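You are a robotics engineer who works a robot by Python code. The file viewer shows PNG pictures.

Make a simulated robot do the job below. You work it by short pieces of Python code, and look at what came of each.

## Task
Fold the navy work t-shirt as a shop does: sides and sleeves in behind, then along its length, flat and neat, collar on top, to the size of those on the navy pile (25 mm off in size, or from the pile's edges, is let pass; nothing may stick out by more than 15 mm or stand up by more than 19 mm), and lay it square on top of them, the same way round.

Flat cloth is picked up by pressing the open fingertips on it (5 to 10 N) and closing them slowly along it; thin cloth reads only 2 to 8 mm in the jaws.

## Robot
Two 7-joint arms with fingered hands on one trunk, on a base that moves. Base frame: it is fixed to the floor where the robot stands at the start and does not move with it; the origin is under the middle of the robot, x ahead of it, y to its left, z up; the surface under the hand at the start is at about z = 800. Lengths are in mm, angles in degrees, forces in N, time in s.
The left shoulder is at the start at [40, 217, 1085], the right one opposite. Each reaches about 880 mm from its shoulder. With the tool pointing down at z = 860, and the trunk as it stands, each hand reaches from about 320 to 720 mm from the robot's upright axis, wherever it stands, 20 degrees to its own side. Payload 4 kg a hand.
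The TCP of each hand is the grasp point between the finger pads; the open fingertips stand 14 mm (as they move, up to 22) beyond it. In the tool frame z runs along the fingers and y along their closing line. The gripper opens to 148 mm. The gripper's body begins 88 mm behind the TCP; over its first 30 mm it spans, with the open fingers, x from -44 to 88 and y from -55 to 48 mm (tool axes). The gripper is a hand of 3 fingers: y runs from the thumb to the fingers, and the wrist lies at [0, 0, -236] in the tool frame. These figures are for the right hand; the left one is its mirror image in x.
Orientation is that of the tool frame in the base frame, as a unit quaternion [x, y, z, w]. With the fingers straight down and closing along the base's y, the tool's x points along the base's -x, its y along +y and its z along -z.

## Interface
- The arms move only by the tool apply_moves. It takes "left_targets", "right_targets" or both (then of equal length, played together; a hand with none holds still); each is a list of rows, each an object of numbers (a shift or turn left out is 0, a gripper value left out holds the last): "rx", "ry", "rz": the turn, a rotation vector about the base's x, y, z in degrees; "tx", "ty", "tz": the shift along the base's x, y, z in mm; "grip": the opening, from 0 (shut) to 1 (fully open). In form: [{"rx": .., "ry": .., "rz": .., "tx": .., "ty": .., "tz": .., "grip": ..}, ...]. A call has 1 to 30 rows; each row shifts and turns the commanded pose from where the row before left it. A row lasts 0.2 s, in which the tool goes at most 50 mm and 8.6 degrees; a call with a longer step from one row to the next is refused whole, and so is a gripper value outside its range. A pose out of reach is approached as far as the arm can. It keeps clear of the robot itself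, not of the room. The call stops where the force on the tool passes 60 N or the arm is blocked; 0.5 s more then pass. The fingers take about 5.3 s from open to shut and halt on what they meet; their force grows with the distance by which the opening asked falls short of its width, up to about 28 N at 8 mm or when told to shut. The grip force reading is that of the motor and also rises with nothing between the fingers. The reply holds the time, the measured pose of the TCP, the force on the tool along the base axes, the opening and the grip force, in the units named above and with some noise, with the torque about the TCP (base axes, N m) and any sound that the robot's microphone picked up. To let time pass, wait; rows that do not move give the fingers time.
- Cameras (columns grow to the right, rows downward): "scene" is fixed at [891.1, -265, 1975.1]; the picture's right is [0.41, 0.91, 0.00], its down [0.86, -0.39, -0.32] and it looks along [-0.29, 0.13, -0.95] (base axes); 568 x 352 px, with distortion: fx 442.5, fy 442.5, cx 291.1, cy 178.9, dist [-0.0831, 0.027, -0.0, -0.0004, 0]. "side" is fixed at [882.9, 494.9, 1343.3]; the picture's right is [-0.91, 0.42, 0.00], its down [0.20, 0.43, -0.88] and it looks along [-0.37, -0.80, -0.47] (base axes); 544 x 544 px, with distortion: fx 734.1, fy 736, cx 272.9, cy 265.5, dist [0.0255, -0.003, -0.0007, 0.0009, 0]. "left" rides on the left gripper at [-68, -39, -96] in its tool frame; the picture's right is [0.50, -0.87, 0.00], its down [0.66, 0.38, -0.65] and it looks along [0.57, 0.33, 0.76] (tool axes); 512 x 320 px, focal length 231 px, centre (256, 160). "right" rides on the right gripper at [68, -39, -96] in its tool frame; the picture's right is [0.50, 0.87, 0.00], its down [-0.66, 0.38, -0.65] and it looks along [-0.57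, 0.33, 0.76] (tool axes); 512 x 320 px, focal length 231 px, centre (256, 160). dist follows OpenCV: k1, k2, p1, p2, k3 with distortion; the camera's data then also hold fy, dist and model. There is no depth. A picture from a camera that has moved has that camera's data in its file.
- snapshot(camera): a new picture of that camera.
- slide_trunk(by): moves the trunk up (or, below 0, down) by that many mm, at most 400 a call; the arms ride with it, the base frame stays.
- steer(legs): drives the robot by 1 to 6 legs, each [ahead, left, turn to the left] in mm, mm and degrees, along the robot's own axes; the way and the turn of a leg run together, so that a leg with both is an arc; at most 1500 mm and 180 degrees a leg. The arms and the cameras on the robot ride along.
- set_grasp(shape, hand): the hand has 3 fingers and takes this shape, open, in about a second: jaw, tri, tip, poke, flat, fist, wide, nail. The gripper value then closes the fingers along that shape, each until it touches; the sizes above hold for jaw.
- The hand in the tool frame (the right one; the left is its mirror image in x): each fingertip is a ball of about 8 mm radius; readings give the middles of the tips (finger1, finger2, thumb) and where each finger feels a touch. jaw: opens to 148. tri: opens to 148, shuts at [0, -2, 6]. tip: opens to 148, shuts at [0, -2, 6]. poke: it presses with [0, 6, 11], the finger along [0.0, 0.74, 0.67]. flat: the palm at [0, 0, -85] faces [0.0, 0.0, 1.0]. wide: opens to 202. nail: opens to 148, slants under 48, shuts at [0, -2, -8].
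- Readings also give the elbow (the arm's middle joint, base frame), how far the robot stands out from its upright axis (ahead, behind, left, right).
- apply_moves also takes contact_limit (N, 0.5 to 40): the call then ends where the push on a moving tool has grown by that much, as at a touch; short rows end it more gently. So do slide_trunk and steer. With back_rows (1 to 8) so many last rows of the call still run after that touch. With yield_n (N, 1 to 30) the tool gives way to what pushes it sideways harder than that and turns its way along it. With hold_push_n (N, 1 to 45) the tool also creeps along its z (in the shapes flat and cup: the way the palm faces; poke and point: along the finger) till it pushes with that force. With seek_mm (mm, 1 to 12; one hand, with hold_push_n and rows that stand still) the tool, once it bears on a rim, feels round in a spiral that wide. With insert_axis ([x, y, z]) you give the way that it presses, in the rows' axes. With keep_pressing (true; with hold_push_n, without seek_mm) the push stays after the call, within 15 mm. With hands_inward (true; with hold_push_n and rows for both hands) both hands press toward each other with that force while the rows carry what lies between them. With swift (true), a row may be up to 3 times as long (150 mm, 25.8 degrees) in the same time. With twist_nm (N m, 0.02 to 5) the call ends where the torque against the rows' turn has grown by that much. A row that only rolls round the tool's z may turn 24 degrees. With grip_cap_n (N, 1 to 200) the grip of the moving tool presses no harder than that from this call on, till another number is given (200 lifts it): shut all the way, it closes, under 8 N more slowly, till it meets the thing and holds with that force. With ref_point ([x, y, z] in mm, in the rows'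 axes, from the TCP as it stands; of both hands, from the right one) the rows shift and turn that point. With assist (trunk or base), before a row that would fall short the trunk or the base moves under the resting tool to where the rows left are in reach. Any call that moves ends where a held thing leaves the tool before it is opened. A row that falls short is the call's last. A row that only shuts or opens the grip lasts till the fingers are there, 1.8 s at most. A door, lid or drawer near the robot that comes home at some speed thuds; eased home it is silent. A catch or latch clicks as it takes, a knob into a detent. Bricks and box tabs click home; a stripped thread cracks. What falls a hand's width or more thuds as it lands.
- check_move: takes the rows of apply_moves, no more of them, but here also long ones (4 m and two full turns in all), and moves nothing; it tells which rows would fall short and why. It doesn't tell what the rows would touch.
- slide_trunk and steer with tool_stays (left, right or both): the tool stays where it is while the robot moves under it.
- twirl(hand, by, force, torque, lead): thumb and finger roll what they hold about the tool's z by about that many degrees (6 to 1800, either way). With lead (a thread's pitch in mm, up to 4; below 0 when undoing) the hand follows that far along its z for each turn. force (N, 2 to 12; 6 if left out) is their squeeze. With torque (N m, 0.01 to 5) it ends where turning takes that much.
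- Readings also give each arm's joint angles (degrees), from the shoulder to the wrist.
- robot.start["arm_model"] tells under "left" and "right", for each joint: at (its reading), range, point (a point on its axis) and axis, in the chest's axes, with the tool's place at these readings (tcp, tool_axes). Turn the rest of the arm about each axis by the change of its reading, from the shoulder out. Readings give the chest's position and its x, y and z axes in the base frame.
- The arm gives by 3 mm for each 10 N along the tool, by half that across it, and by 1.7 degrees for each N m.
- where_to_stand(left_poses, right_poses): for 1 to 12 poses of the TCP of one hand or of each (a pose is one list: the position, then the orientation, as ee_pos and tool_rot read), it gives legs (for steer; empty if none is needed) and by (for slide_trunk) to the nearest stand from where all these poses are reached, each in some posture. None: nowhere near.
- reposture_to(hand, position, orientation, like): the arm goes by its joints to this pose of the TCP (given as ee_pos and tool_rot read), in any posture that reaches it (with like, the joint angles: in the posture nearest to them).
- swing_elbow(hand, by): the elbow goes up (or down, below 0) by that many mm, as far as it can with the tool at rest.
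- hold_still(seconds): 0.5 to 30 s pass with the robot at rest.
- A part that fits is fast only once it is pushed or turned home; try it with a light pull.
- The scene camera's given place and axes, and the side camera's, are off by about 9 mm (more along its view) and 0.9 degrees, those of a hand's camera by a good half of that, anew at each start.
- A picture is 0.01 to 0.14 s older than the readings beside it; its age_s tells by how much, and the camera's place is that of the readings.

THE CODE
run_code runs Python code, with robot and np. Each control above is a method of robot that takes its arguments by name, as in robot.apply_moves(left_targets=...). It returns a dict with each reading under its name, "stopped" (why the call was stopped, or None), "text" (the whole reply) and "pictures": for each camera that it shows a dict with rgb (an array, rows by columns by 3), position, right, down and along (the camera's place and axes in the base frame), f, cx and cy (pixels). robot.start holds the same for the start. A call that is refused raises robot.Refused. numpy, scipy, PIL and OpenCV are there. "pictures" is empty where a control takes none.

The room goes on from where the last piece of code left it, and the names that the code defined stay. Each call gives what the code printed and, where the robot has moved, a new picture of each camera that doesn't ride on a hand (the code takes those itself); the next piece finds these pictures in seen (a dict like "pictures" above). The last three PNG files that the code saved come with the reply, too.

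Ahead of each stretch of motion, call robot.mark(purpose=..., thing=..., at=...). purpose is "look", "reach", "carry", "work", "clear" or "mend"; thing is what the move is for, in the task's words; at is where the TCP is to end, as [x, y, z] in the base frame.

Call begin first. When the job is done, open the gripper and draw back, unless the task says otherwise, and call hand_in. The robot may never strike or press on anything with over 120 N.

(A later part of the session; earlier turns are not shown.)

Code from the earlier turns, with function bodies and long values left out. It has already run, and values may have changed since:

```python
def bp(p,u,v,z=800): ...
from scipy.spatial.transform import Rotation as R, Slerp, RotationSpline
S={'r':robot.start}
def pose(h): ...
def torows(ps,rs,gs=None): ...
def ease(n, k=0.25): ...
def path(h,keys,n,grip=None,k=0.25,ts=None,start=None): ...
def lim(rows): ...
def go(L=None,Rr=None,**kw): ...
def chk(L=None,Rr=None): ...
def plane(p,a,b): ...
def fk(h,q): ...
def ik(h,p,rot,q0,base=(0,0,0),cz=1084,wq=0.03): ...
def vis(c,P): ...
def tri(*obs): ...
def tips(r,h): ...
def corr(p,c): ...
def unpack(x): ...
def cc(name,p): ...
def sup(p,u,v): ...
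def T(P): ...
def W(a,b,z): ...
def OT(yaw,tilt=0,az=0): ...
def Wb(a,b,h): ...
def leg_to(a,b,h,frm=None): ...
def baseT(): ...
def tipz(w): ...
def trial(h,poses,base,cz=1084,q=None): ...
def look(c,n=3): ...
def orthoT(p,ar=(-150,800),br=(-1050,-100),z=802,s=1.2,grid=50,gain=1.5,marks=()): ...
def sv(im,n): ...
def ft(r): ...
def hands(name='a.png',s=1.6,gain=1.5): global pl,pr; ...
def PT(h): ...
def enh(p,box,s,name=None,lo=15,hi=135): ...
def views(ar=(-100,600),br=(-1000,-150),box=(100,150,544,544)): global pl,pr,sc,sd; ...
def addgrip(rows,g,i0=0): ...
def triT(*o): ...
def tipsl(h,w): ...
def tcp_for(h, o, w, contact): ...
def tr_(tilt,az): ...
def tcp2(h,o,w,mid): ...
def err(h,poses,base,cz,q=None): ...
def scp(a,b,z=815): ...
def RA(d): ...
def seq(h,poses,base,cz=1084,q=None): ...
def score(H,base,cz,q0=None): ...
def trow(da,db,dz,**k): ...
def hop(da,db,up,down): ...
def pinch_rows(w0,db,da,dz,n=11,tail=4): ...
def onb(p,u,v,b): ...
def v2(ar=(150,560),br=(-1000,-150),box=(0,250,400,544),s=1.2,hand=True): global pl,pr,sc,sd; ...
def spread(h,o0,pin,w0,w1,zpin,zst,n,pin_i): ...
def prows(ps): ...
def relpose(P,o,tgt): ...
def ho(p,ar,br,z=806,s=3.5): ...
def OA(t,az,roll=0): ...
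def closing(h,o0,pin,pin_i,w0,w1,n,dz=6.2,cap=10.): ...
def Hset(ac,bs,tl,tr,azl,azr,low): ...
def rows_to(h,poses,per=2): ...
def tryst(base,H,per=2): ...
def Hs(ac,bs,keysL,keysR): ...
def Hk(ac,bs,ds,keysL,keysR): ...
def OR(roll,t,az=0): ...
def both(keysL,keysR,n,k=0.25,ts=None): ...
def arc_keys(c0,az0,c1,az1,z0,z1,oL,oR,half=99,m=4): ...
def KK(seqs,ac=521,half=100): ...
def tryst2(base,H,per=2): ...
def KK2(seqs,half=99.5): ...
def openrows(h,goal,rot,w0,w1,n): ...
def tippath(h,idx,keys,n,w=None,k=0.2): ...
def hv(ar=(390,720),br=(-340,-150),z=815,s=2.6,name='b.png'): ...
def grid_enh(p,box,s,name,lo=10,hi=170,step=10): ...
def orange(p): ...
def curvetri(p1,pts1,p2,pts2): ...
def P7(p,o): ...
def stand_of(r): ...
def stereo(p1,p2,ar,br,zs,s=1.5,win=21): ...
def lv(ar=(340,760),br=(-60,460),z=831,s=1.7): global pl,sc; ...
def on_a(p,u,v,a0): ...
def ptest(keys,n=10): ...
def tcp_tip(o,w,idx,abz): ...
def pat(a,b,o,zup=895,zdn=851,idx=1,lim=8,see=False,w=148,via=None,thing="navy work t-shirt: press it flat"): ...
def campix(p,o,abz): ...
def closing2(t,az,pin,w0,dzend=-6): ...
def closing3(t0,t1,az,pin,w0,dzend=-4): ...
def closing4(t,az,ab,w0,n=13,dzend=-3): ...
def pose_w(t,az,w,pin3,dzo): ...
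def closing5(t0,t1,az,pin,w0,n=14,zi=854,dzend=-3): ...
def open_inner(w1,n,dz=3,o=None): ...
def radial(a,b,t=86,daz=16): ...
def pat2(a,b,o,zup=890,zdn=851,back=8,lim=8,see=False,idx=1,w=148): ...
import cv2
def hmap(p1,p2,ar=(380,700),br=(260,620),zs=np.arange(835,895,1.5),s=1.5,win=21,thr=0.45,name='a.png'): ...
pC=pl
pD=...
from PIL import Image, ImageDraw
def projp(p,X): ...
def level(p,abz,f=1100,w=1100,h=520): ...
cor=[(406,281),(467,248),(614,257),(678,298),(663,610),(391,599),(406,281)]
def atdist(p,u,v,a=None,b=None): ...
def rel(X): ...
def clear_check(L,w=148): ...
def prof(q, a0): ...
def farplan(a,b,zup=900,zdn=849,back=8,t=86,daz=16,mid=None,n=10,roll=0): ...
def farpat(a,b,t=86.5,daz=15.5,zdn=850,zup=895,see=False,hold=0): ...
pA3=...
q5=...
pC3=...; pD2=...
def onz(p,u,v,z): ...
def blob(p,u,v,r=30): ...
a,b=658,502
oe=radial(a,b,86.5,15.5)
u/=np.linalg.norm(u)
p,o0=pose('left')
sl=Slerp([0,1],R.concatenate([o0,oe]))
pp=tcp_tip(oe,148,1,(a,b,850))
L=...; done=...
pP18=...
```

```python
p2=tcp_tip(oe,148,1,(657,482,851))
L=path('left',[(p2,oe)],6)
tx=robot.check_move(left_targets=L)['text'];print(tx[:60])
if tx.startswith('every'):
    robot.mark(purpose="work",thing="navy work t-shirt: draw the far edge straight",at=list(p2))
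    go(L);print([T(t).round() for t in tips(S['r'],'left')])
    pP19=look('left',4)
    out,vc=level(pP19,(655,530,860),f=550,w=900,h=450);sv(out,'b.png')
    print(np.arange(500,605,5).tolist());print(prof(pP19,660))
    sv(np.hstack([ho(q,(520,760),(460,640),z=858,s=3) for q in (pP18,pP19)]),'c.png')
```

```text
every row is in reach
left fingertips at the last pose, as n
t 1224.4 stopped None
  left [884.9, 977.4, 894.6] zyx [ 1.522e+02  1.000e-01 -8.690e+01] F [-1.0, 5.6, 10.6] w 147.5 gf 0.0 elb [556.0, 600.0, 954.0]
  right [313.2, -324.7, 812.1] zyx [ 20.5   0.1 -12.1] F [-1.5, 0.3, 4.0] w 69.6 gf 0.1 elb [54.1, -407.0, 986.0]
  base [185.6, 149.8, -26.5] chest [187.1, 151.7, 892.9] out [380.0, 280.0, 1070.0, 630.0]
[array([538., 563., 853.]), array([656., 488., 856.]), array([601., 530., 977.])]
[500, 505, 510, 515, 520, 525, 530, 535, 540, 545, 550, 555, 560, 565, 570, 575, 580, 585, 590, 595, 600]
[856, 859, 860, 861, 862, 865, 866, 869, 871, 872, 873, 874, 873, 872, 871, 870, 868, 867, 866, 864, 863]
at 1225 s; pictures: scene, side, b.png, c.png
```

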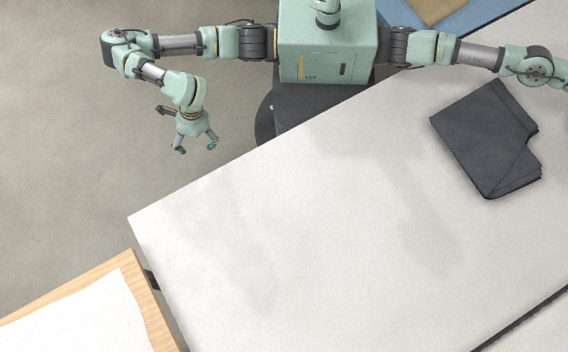

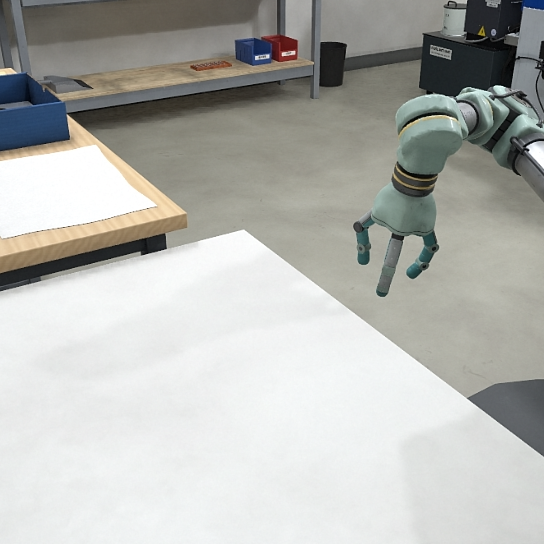

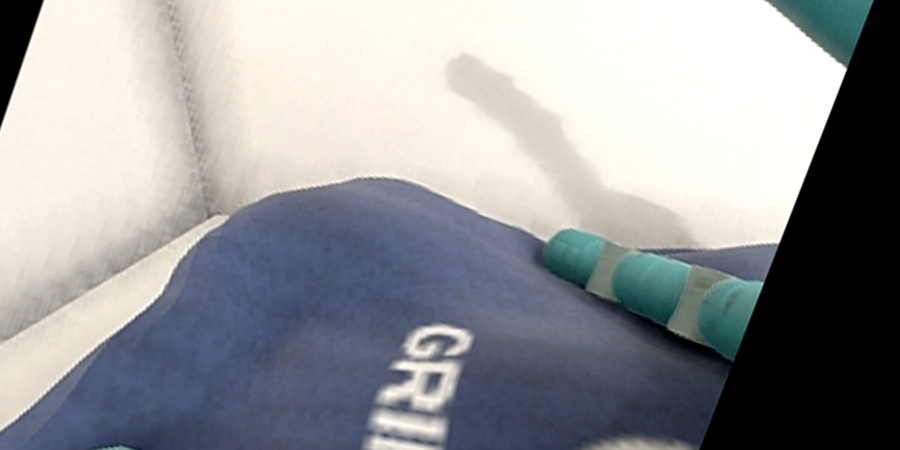

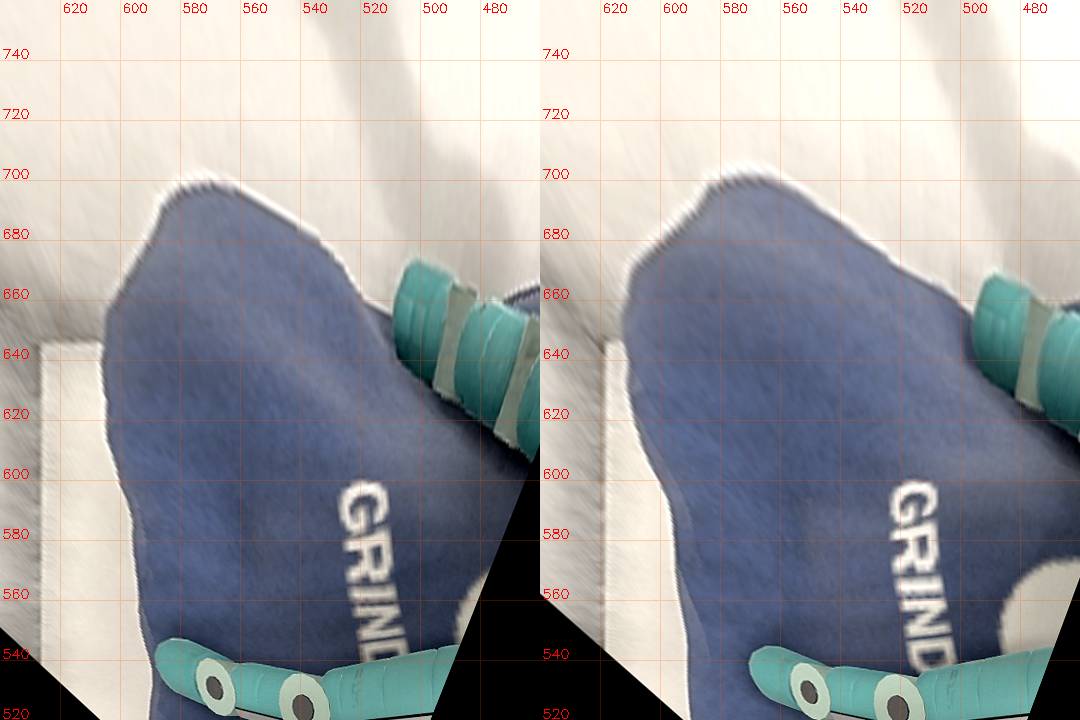

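```python
a,b=632,322;oq=radial(a,b,66,17)
p,o0=pose('left')
pu=tcp_tip(oq,148,1,(a-4,b,895));p1=tcp_tip(oq,148,1,(a,b,850));p2=tcp_tip(oq,148,1,(a+1,b-18,850))
om=radial(620,420,76,16)
L=path('left',[(p+W(-5,-5,38)-W(0,0,0),o0),(tcp_tip(om,148,1,(625,415,905)),om),(pu,oq)],15)
L1=path('left',[(p1,oq)],7,start=(pu,oq));L2=path('left',[(p2,oq)],6,start=(p1,oq))
tx=robot.check_move(left_targets=L+L1+L2)['text'];print(tx[:100],[T(p1+oq.apply(x)).round() for x in tipsl('left',148)])
if tx.startswith('every'):
    robot.mark(purpose="work",thing="navy work t-shirt: draw the far shoulder onto the pile's shoulder",at=list(p2))
    go(L);pH10=look('left',4)
    go(path('left',[(p1,oq)],7),contact_limit=8);print([T(t).round() for t in tips(S['r'],'left')])
    pP20=look('left',4)
    go(path('left',[(p2,oq)],6));print([T(t).round() for t in tips(S['r'],'left')])
    pP21=look('left',4)
    sv(np.hstack([ho(q,(500,720),(250,450),z=852,s=2.4) for q in (pH10,pP20,pP21)]),'c.png')
    grid_enh(pP21,(0,0,512,320),2,'b.png',hi=170,step=20)
```

```text
every row is in reach
left fingertips at the last pose, as now bent (base frame): [[832.0, 850.0, 84 [array([526., 417., 850.]), array([632., 322., 850.]), array([613., 407., 962.])]
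t 1230.9 stopped None
  left [888.5, 832.5, 928.8] zyx [142.5  -0.5 -65.3] F [1.5, -0.1, 0.1] w 147.5 gf 0.1 elb [501.0, 572.0, 1098.0]
  right [313.7, -324.3, 812.3] zyx [ 20.5   0.1 -12.1] F [-1.2, 0.1, 3.1] w 69.6 gf 0.0 elb [53.0, -407.0, 986.0]
  base [185.6, 149.7, -26.5] chest [188.3, 152.0, 892.6] out [410.0, 280.0, 970.0, 630.0]
t 1233.3 stopped None
  left [889.2, 832.7, 893.4] zyx [143.4  -0.4 -66.2] F [-0.9, -0.4, 5.5] w 147.2 gf 0.1 elb [509.0, 578.0, 1082.0]
  right [313.2, -325.0, 811.9] zyx [ 20.5  -0.  -12. ] F [-1.2, 0.9, 3.2] w 69.6 gf 0.1 elb [53.0, -407.0, 986.0]
  base [185.6, 149.7, -26.5] chest [187.6, 151.2, 892.6] out [410.0, 280.0, 970.0, 630.0]
[array([525., 417., 855.]), array([631., 322., 854.]), array([612., 405., 966.])]
t 1235.2 stopped None
  left [893.1, 818.9, 893.2] zyx [143.8  -0.5 -66.5] F [-1.2, 5.2, 9.8] w 146.2 gf 0.0 elb [516.0, 569.0, 1088.0]
  right [313.1, -324.8, 812.0] zyx [ 20.5  -0.  -12.1] F [-1.1, 0.2, 3.0] w 69.6 gf 0.2 elb [54.0, -407.0, 986.0]
  base [185.6, 149.8, -26.5] chest [187.1, 151.6, 893.1] out [420.0, 280.0, 960.0, 630.0]
[array([527., 402., 855.]), array([632., 310., 853.]), array([614., 390., 966.])]
at 1236 s; pictures: scene, side, c.png, b.png
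```

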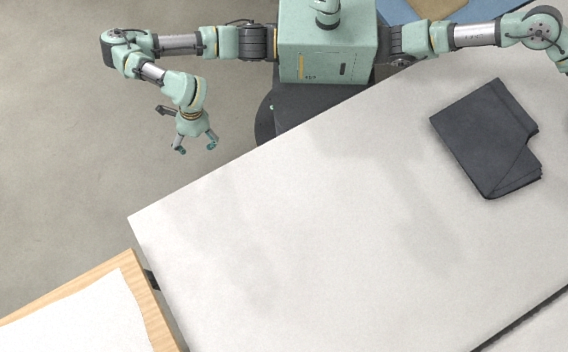

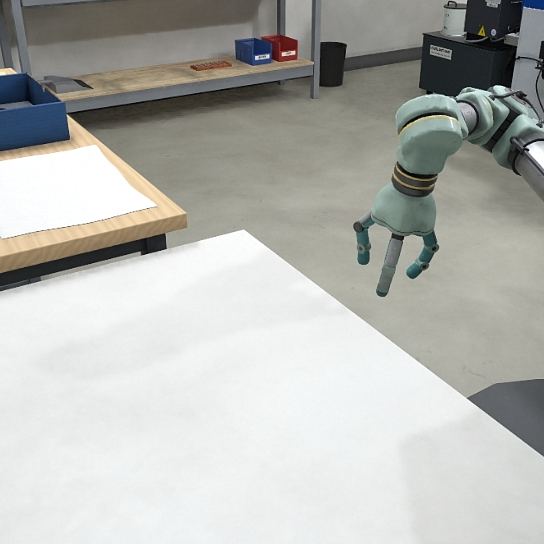

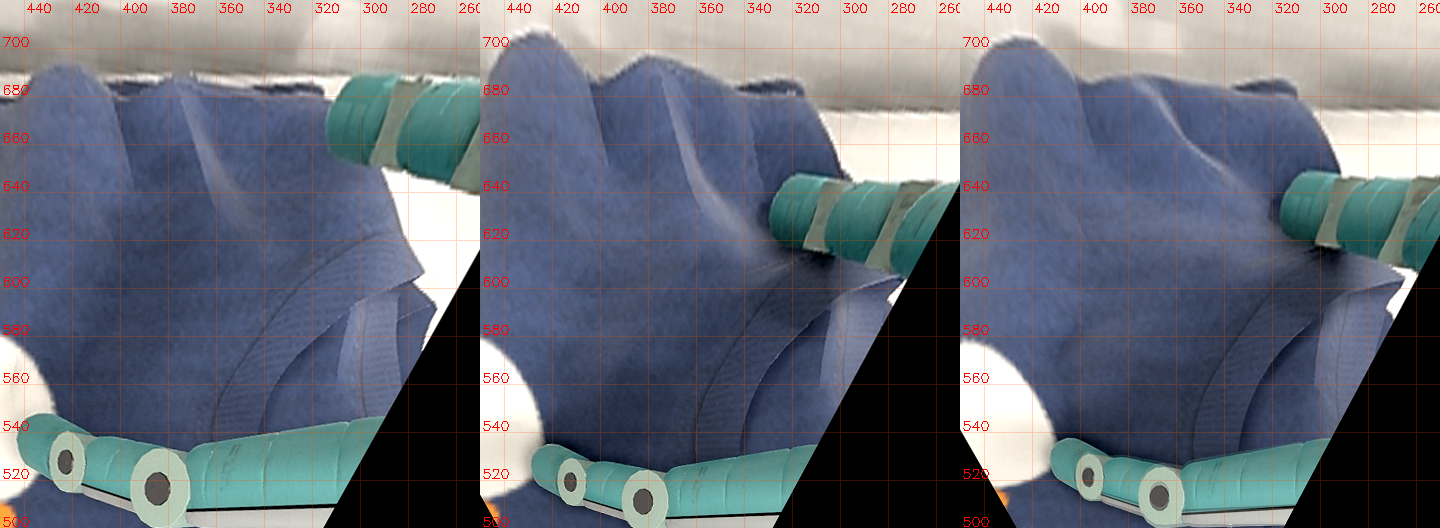

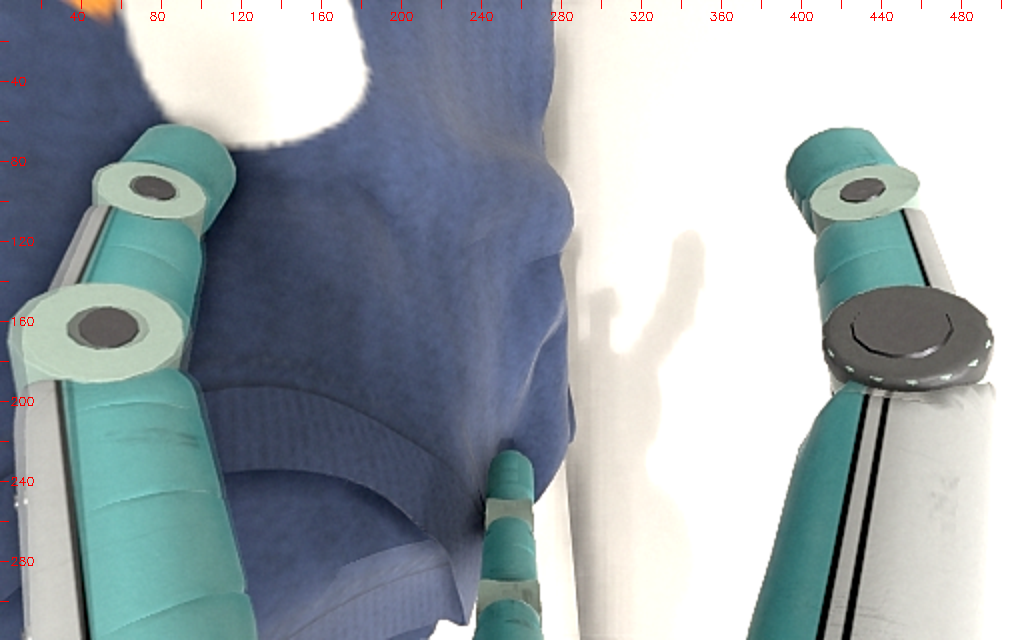

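```python
a,b=660,340;oq2=radial(a,b,68,16)*R.from_euler('z',11,degrees=True)
p,o0=pose('left')
pu=tcp_tip(oq2,148,1,(a-5,b-3,888));p1=tcp_tip(oq2,148,1,(a,b,850));p2=tcp_tip(oq2,148,1,(a+1,b-19,850))
L=path('left',[(p+W(-2,0,28)-W(0,0,0),o0),(pu,oq2)],8)
L1=path('left',[(p1,oq2)],6,start=(pu,oq2));L2=path('left',[(p2,oq2)],6,start=(p1,oq2))
tx=robot.check_move(left_targets=L+L1+L2)['text'];print(tx[:100],[T(p1+oq2.apply(x)).round() for x in tipsl('left',148)])
if tx.startswith('every'):
    robot.mark(purpose="work",thing="navy work t-shirt: draw the far edge straight at the shoulder",at=list(p2))
    go(L);pH11=look('left',4)
    go(path('left',[(p1,oq2)],6),contact_limit=7);print([T(t).round() for t in tips(S['r'],'left')])
    pP22=look('left',4)
    go(path('left',[(p2,oq2)],6));print([T(t).round() for t in tips(S['r'],'left')])
    pP23=look('left',4)
    sv(np.hstack([ho(q,(540,730),(250,500),z=852,s=2) for q in (pH11,pP22,pP23)]),'c.png')
    out,vc=level(pP23,(665,400,855),f=400,w=900,h=450);sv(out,'a.png')
```

```text
every row is in reach
left fingertips at the last pose, as now bent (base frame): [[867.0, 875.0, 86 [array([565., 442., 875.]), array([660., 340., 850.]), array([660., 408., 975.])]
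t 1238.8 stopped None
  left [922.8, 848.4, 934.0] zyx [138.7  -9.5 -67.1] F [0.1, -0.9, -0.2] w 147.8 gf 0.0 elb [535.0, 565.0, 1070.0]
  right [313.7, -324.2, 812.3] zyx [ 20.5   0.1 -12.1] F [-1.5, 0.2, 3.4] w 69.6 gf 0.0 elb [53.0, -407.0, 986.0]
  base [185.6, 149.7, -26.5] chest [188.4, 152.0, 893.1] out [420.0, 280.0, 1000.0, 630.0]
t 1241.0 stopped None
  left [926.3, 850.6, 904.9] zyx [138.1  -9.8 -67.3] F [-1.7, -0.8, 4.2] w 147.8 gf 0.0 elb [541.0, 569.0, 1057.0]
  right [313.4, -324.8, 812.0] zyx [ 20.5   0.1 -12. ] F [-1.4, -0.3, 3.4] w 69.6 gf 0.0 elb [53.0, -407.0, 986.0]
  base [185.6, 149.7, -26.5] chest [187.9, 151.4, 893.1] out [420.0, 280.0, 1000.0, 630.0]
[array([566., 441., 877.]), array([661., 339., 854.]), array([661., 406., 977.])]
t 1242.8 stopped None
  left [928.9, 836.1, 904.1] zyx [139.2 -10.  -68.3] F [-1.0, 3.5, 7.3] w 147.2 gf 0.0 elb [546.0, 560.0, 1064.0]
  right [313.3, -324.6, 812.1] zyx [ 20.5   0.1 -12.1] F [-2.2, 0.5, 3.0] w 69.6 gf 0.1 elb [54.0, -407.0, 986.0]
  base [185.6, 149.8, -26.5] chest [187.4, 151.7, 893.1] out [430.0, 280.0, 980.0, 630.0]
[array([566., 425., 876.]), array([661., 327., 854.]), array([661., 391., 977.])]
at 1243 s; pictures: scene, side, c.png, a.png
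```

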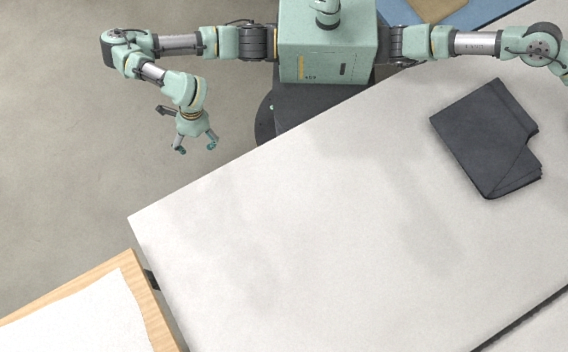

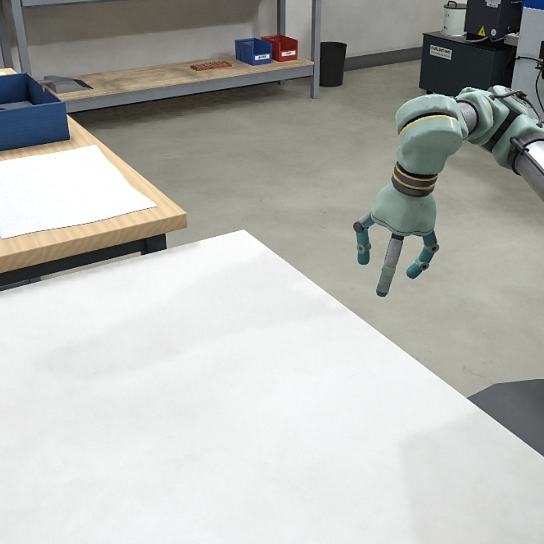

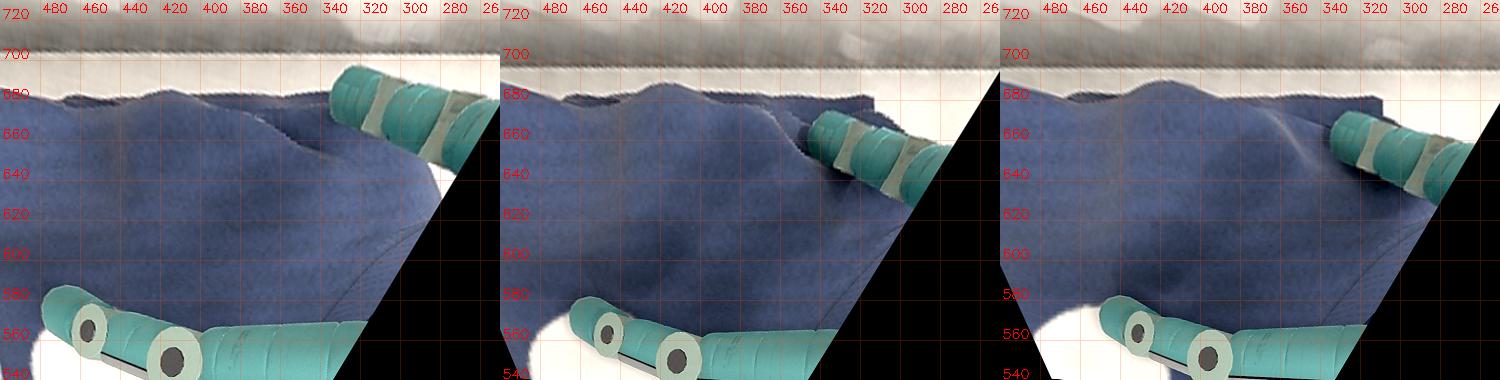

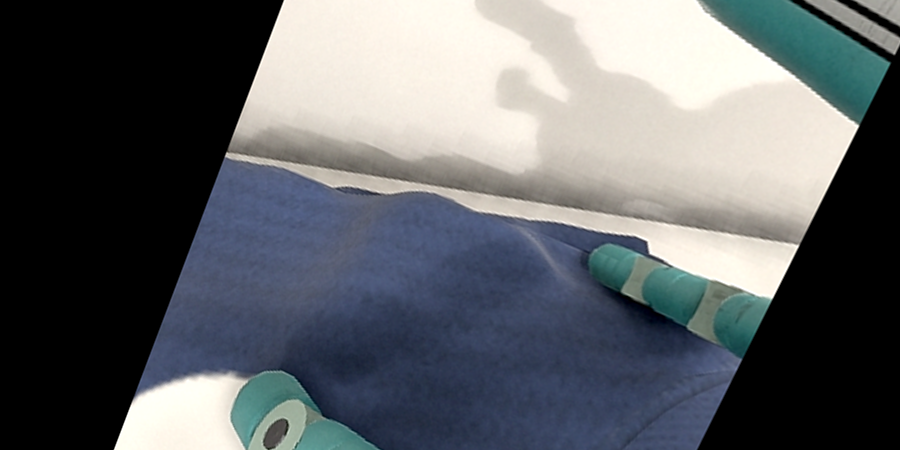

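```python
p,o0=pose('left');o2=OA(48,52);tgt=W(460,385,1010)
L=path('left',[(p+W(-5,-1,38)-W(0,0,0),o0),(tgt,o2)],14)
tx=robot.check_move(left_targets=L)['text'];print(tx[:100])
if tx.startswith('every'):
    robot.mark(purpose="clear",thing="navy work t-shirt",at=list(W(325,215,928)))
    go(L);pC4=look('left',6);sv(ho(pC4,(340,760),(200,680),z=850,s=1.9),'c.png')
    o=OA(70,85)*R.from_euler('z',-60,degrees=True);P=W(325,215,928)
    p,o0=pose('left')
    L=path('left',[(W(375,280,985),Slerp([0,1],R.concatenate([o0,o]))(0.6)),(P,o)],17)
    tx=robot.check_move(left_targets=L)['text'];print(tx[:100],clear_check(L))
    if tx.startswith('every') and clear_check(L)>890:
        go(L);pD3=look('left',6)
        out,vc=level(pD3,(520,400,845));o_old,_=level(pD2,(520,400,845))
        sv(np.vstack([o_old[60:],out[60:]]),'a.png')
        im=Image.fromarray(out);d=ImageDraw.Draw(im)
        for z,col in [(840,'yellow'),(860,'orange'),(880,'red')]:
            d.line([tuple(projp(vc,W(a,b,z))) for a,b in cor],fill=col,width=1)
        sv(np.array(im),'b.png')
        print(np.arange(500,605,5).tolist())
        for q in (pD,pD2,pD3): print(prof(q,658))
```

```text
every row is in reach
left fingertips at the last pose, as now bent (base frame): [[692.0, 848.0, 97
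t 1246.8 stopped None
  left [764.4, 828.2, 1005.1] zyx [147.   -0.4 -47.8] F [1.7, 0.4, 0.0] w 147.8 gf 0.1 elb [410.0, 575.0, 1149.0]
  right [313.8, -324.5, 812.2] zyx [ 20.5   0.1 -12.1] F [-1.9, 0.2, 3.4] w 69.6 gf 0.0 elb [54.0, -407.0, 986.0]
  base [185.7, 149.7, -26.5] chest [187.9, 152.0, 893.1] out [380.0, 280.0, 930.0, 630.0]
every row is in reach
left fingertips at the last pose, as now bent (base frame): [[646.0, 624.0, 84 962.7310022467105
t 1251.3 stopped None
  left [645.5, 646.4, 927.8] zyx [-148.7   54.4  -54. ] F [-2.0, 2.3, -0.5] w 147.8 gf 0.0 elb [443.0, 542.0, 1163.0]
  right [313.5, -324.9, 812.0] zyx [ 20.5   0.1 -12. ] F [-1.4, 0.4, 4.2] w 69.6 gf 0.1 elb [53.0, -407.0, 986.0]
  base [185.6, 149.7, -26.5] chest [187.9, 151.4, 892.1] out [380.0, 280.0, 710.0, 630.0]
[500, 505, 510, 515, 520, 525, 530, 535, 540, 545, 550, 555, 560, 565, 570, 575, 580, 585, 590, 595, 600]
[872, 872, 872, 874, 874, 874, 875, 874, 876, 876, 876, 876, 877, 878, 878, 878, 877, 877, 876, 875, 873]
[870, 870, 870, 870, 870, 870, 870, 870, 870, 870, 870, 872, 872, 872, 871, 871, 870, 870, 870, 868, 866]
[870, 870, 870, 872, 872, 873, 873, 873, 873, 873, 873, 873, 873, 874, 874, 874, 874, 874, 874, 874, 874]
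at 1251 s; pictures: scene, side, c.png, a.png, b.png
```

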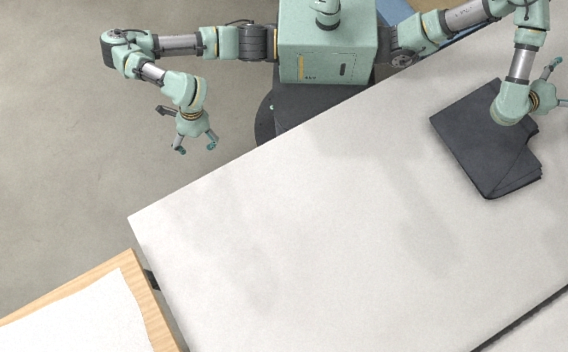

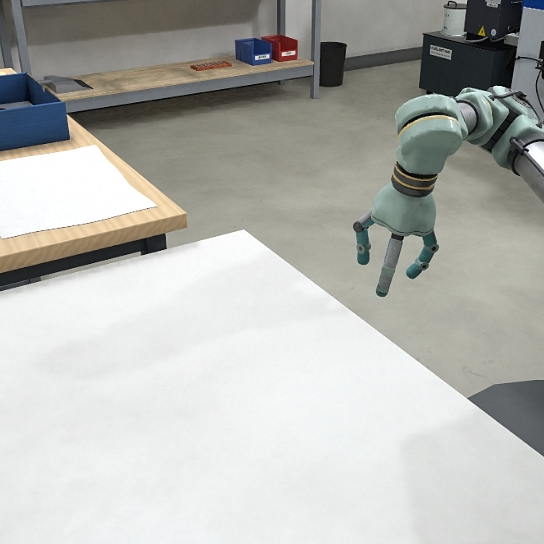

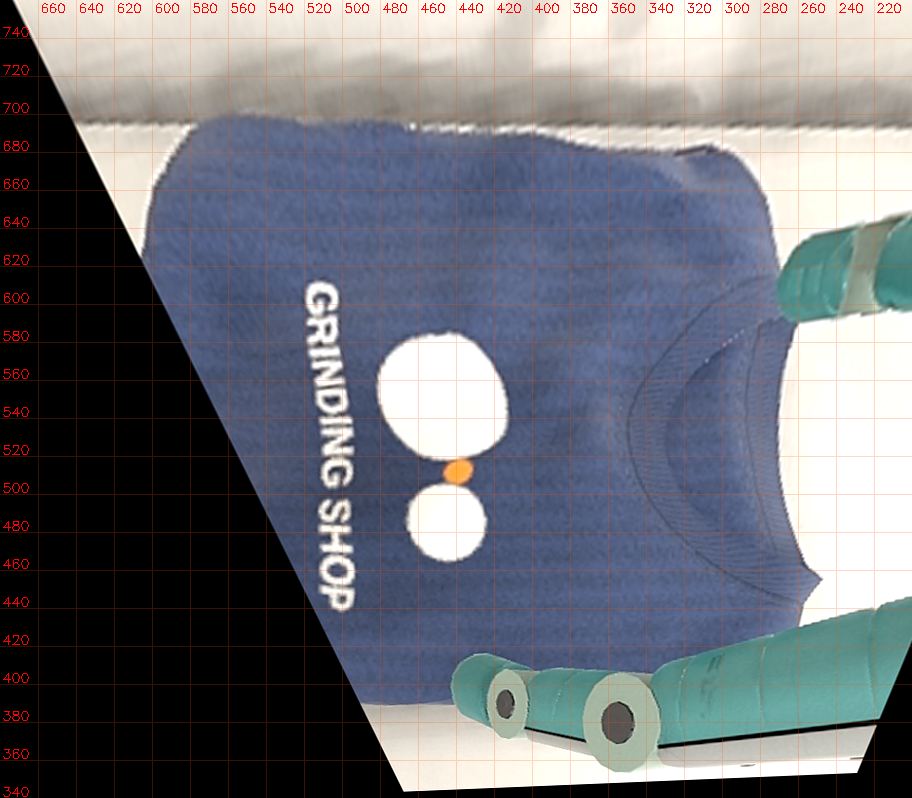

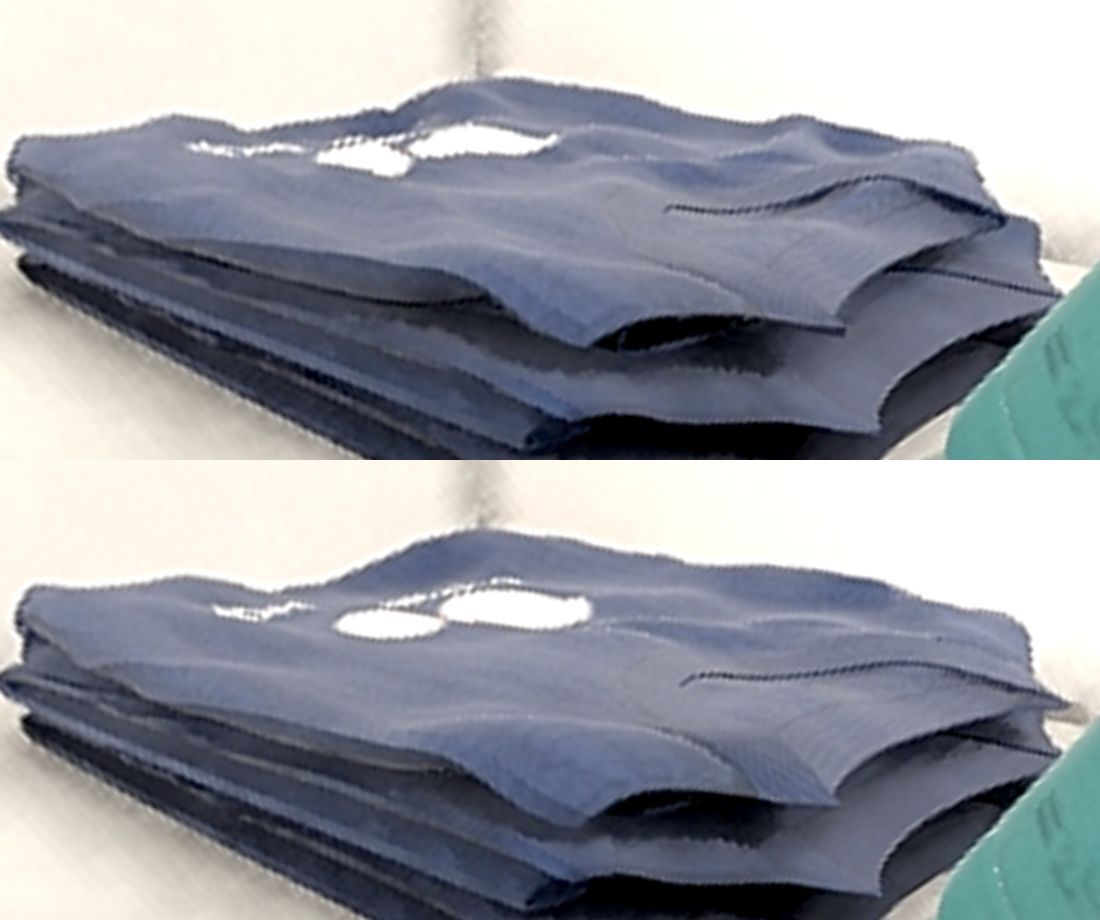

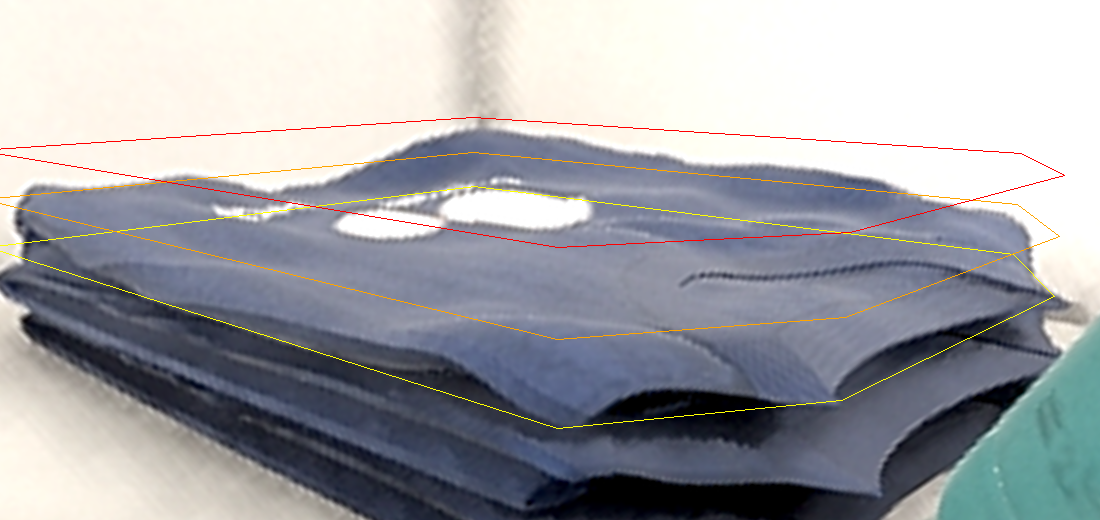

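```python
print(S['r']['time_s'], PT('left'))
def sil(q,bs,ar=(730,560),z=850):
    out=[]
    for b in bs:
        As=np.arange(ar[0],ar[1],-0.5);uv=projp(q,np.array([W(a,b,z) for a in As])).astype(np.float32)
        rgb=np.asarray(q['rgb'],np.float32);g=cv2.remap(rgb.mean(2),uv[None,:,0],uv[None,:,1],cv2.INTER_LINEAR)[0]
        i=np.argmax(g<120);out.append(As[i])
    return out
def ridge(top,side):
    # points of the top view's outline whose ray meets the side view's outline
    c=T(top['position']);g=np.asarray(side['rgb'],np.float32).mean(2);res=[]
    bs=np.arange(400,606,15.)
    for b,a in zip(bs,sil(top,bs)):
        zs=np.arange(900,845,-0.5);P=[c+(np.array([a,b,850])-c)*(c[2]-z)/(c[2]-850) for z in zs]
        uv=projp(side,np.array([W(*p) for p in P])).astype(np.float32)
        v=cv2.remap(g,uv[None,:,0],uv[None,:,1],cv2.INTER_LINEAR)[0];i=np.argmax(v<0.5*(v[:6].mean()+75))
        res.append(tuple(int(round(x)) for x in P[i]))
    return res
for n,t,s_ in [('first',pC,pD),('second',pC3,pD2),('now',pC4,pD3)]: print(n,ridge(t,s_))
grid_enh(pD3,(170,80,270,180),9,'a.png',hi=230,step=10)
grid_enh(pC4,(130,0,330,140),5,'b.png',hi=230,step=10)
```

```text
1251.3 [324.81424725 214.87372459 927.8       ]
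first [(708, 400, 859), (714, 414, 858), (714, 429, 856), (716, 444, 853), (712, 458, 856), (714, 473, 856), (717, 488, 855), (715, 502, 856), (713, 516, 859), (704, 528, 864), (703, 540, 866), (701, 553, 868), (692, 565, 871), (688, 577, 872)]
second [(708, 400, 857), (707, 414, 860), (708, 429, 857), (710, 444, 853), (714, 459, 852), (713, 474, 854), (718, 489, 853), (711, 502, 856), (701, 514, 862), (700, 528, 864), (700, 541, 864), (704, 556, 864), (695, 568, 866), (692, 582, 866)]
now [(700, 400, 864), (702, 414, 864), (701, 428, 864), (701, 442, 863), (708, 457, 861), (710, 472, 860), (712, 487, 858), (703, 499, 864), (706, 514, 862), (710, 528, 862), (707, 542, 864), (698, 554, 866), (688, 565, 870), (688, 580, 869)]
at 1251 s; pictures: a.png, b.png
```

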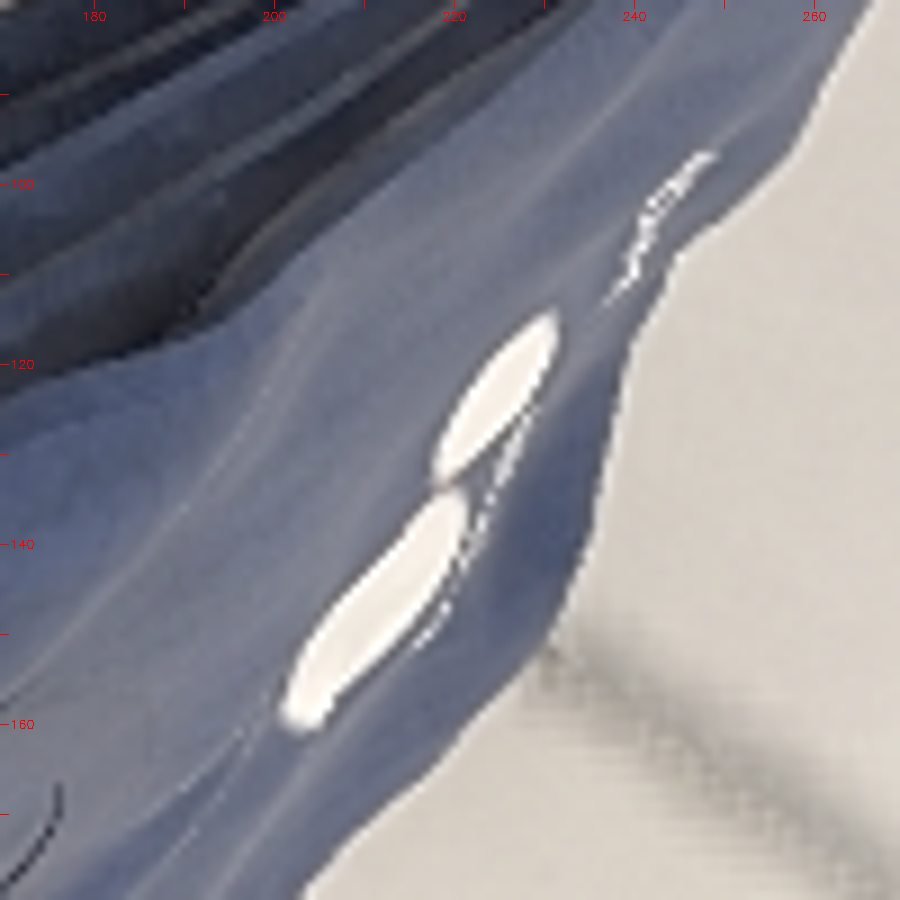

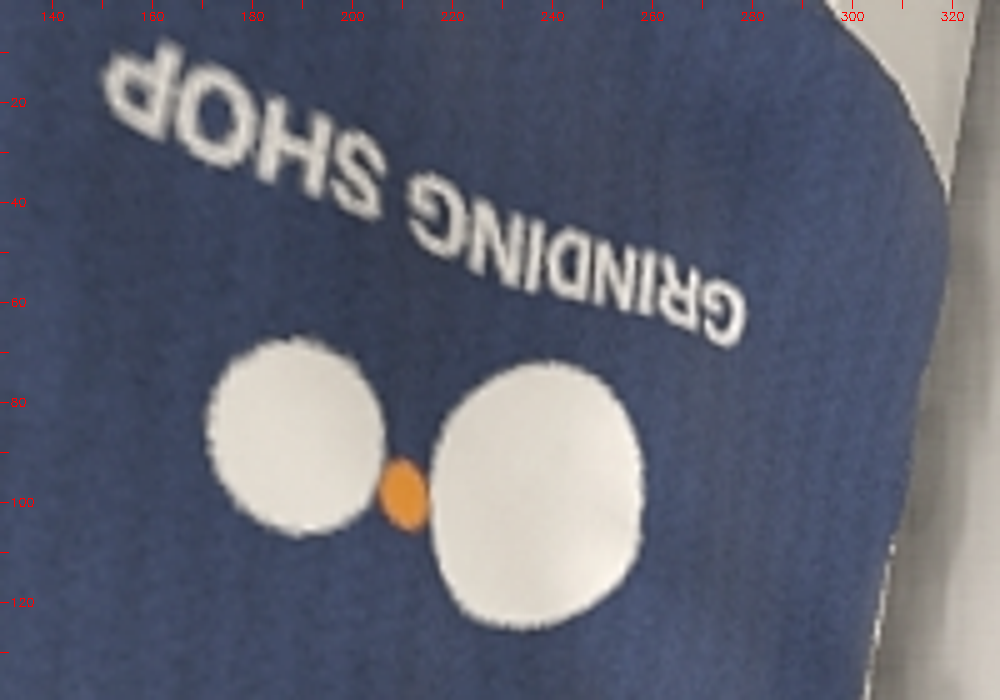

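```python
def blue(q):
    r=np.asarray(q['rgb'],np.float32);return (r[...,2]-r[...,0])
def edge_t(v):
    lo,hi=np.median(v[:5]),np.percentile(v,85);return np.argmax(v>0.5*(lo+hi))
def ridge(top,side):
    c=T(top['position']);gs=np.asarray(side['rgb'],np.float32).mean(2);bt=blue(top);res=[]
    starts=[((730,b),(600,b)) for b in (340,370,400,430,460,490,520,545,565,580)]+[((a,630),(a,540)) for a in (670,650,630)]
    for s0,s1 in starts:
        Q=np.linspace(s0,s1,260);uv=projp(top,np.array([W(a,b,850) for a,b in Q])).astype(np.float32)
        a,b=Q[edge_t(cv2.remap(bt,uv[None,:,0],uv[None,:,1],cv2.INTER_LINEAR,borderMode=cv2.BORDER_REPLICATE)[0])]
        zs=np.arange(900,845,-0.5);P=[c+(np.array([a,b,850])-c)*(c[2]-z)/(c[2]-850) for z in zs]
        uv=projp(side,np.array([W(*p) for p in P])).astype(np.float32)
        v=cv2.remap(gs,uv[None,:,0],uv[None,:,1],cv2.INTER_LINEAR)[0];i=np.argmax(v<0.5*(v[:6].mean()+85))
        res.append(tuple(int(round(x)) for x in P[i]))
    return res
for n,t,s_ in [('first',pC,pD),('second',pC3,pD2),('now',pC4,pD3)]: print(n,ridge(t,s_))
for nm,c,dd in [('P end',(153,14),(248,97)),('G end',(277,63),(216,151)),('orange',(210,98.5),(219,133.5)),('small disc',(188.5,87),(224.5,124)),('big disc',(237,98),(211,148))]:
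    print(nm,triT((pC4,*c),(pD3,*dd)))
```

```text
first [(673, 343, 862), (669, 371, 864), (673, 400, 862), (672, 428, 862), (673, 457, 862), (669, 484, 866), (663, 509, 872), (657, 530, 876), (654, 547, 876), (651, 559, 878), (639, 574, 877), (624, 581, 874), (611, 587, 869)]
second [(674, 342, 858), (667, 371, 862), (669, 400, 864), (670, 429, 859), (671, 457, 860), (664, 483, 868), (662, 510, 870), (660, 533, 870), (662, 552, 870), (660, 564, 872), (646, 579, 871), (629, 586, 870), (615, 595, 864)]
now [(660, 343, 866), (658, 372, 869), (665, 400, 868), (667, 428, 866), (672, 456, 864), (673, 483, 867), (670, 511, 868), (670, 532, 871), (668, 550, 872), (655, 562, 874), (639, 571, 876), (622, 579, 876), (608, 585, 872)]
P end (array([439.2, 497. , 861.7]), [1.7, 1.7])
G end (array([602.4, 508.3, 856.8]), [0.9, 0.9])
orange (array([504.1, 438.8, 858.6]), [2.2, 2.2])
small disc (array([480.6, 443.5, 857.8]), [0.5, 0.5])
big disc (array([545.8, 446.5, 855.8]), [1.7, 1.7])
at 1251 s; pictures: none, as the robot has not moved
```

```python
a,b=609,555;oe=radial(a,b,86,15.5);u=np.array([a+28,b+75.]);u/=np.linalg.norm(u)
p,o0=pose('left');sl=Slerp([0,1],R.concatenate([o0,oe]))
p1=tcp_tip(oe,148,1,(609,544,850));p2=tcp_tip(oe,148,1,(609,556,849));done=False
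for k1,k2,n in [((370,290,990),(490,470,965),22),((365,300,990),(470,500,970),22),((365,300,990),(440,520,975),23),((380,290,990),(510,480,958),22)]:
    pu=tcp_tip(oe,148,1,(600,537,897))
    L=path('left',[(W(*k1),sl(0.55)),(W(*k2),sl(0.95)),(pu,oe)],n);L2=path('left',[(p1,oe),(p2,oe)],30-n,start=(pu,oe))
    tx=robot.check_move(left_targets=L+L2)['text'];print(tx[:110].replace('\n',' '),clear_check(L))
    if tx.startswith('every') and clear_check(L)>885: done=True;break
if done:
    robot.mark(purpose="work",thing="navy work t-shirt: lay the fold's far tip down",at=list(p2))
    go(L);pH12=look('left',4)
    go(path('left',[(p1,oe)],7),contact_limit=10);pP24=look('left',4)
    L2=path('left',[(p2,oe)],4)+[{}]*5
    if robot.check_move(left_targets=L2)['text'].startswith('every'): go(L2)
    print([T(t).round() for t in tips(S['r'],'left')]);pP25=look('left',4)
    print(np.arange(500,605,5).tolist())
    for q,nm in [(pH12,'a.png'),(pP24,'b.png'),(pP25,'c.png')]:
        out,vc=level(q,(635,565,860),f=550,w=900,h=450);sv(out,nm);print(prof(q,660))
```

```text
every row is in reach left fingertips at the last pose, as now bent (base frame): [[766.0, 1072.0, 849.0], [89 896.574160180129
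t 1256.9 stopped None
  left [822.6, 1020.8, 938.0] zyx [ 1.555e+02 -1.000e-01 -8.590e+01] F [-0.9, 0.2, 0.0] w 147.8 gf 0.0 elb [511.0, 627.0, 984.0]
  right [313.8, -324.1, 812.3] zyx [ 20.5   0.1 -12.1] F [-1.6, -0.2, 3.0] w 69.6 gf 0.1 elb [53.0, -407.0, 986.0]
  base [185.6, 149.7, -26.5] chest [188.2, 152.4, 892.8] out [380.0, 280.0, 1080.0, 630.0]
t 1259.8 stopped None
  left [830.4, 1027.0, 893.6] zyx [155.8   0.2 -85.7] F [-1.7, -1.0, 3.6] w 147.8 gf 0.0 elb [533.0, 621.0, 947.0]
  right [313.5, -324.6, 812.1] zyx [ 20.5   0.1 -12.1] F [-1.8, 0.0, 4.0] w 69.6 gf 0.0 elb [54.0, -407.0, 985.0]
  base [185.6, 149.7, -26.5] chest [187.8, 151.8, 891.8] out [380.0, 280.0, 1090.0, 630.0]
t 1262.5 stopped None
  left [830.2, 1037.6, 892.3] zyx [155.3   0.9 -86.1] F [-0.5, -3.8, 7.1] w 147.5 gf 0.0 elb [549.0, 612.0, 908.0]
  right [313.3, -325.2, 811.7] zyx [ 20.5  -0.  -12. ] F [-1.7, 0.0, 3.9] w 69.6 gf 0.0 elb [54.0, -406.0, 985.0]
  base [185.7, 149.7, -26.5] chest [187.6, 151.0, 891.5] out [380.0, 280.0, 1100.0, 630.0]
[array([489., 625., 850.]), array([610., 553., 852.]), array([552., 597., 974.])]
[500, 505, 510, 515, 520, 525, 530, 535, 540, 545, 550, 555, 560, 565, 570, 575, 580, 585, 590, 595, 600]
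[875, 874, 876, 876, 877, 878, 878, 878, 878, 878, 877, 876, 875, 874, 871, 868, 865, 862, 864, 864, 865]
[874, 874, 874, 874, 874, 874, 875, 874, 874, 874, 874, 874, 873, 872, 870, 867, 864, 860, 856, 852, 846]
[876, 876, 876, 876, 876, 876, 876, 876, 876, 876, 876, 876, 875, 874, 872, 870, 866, 863, 858, 854, 848]
at 1263 s; pictures: scene, side, a.png, b.png, c.png
```

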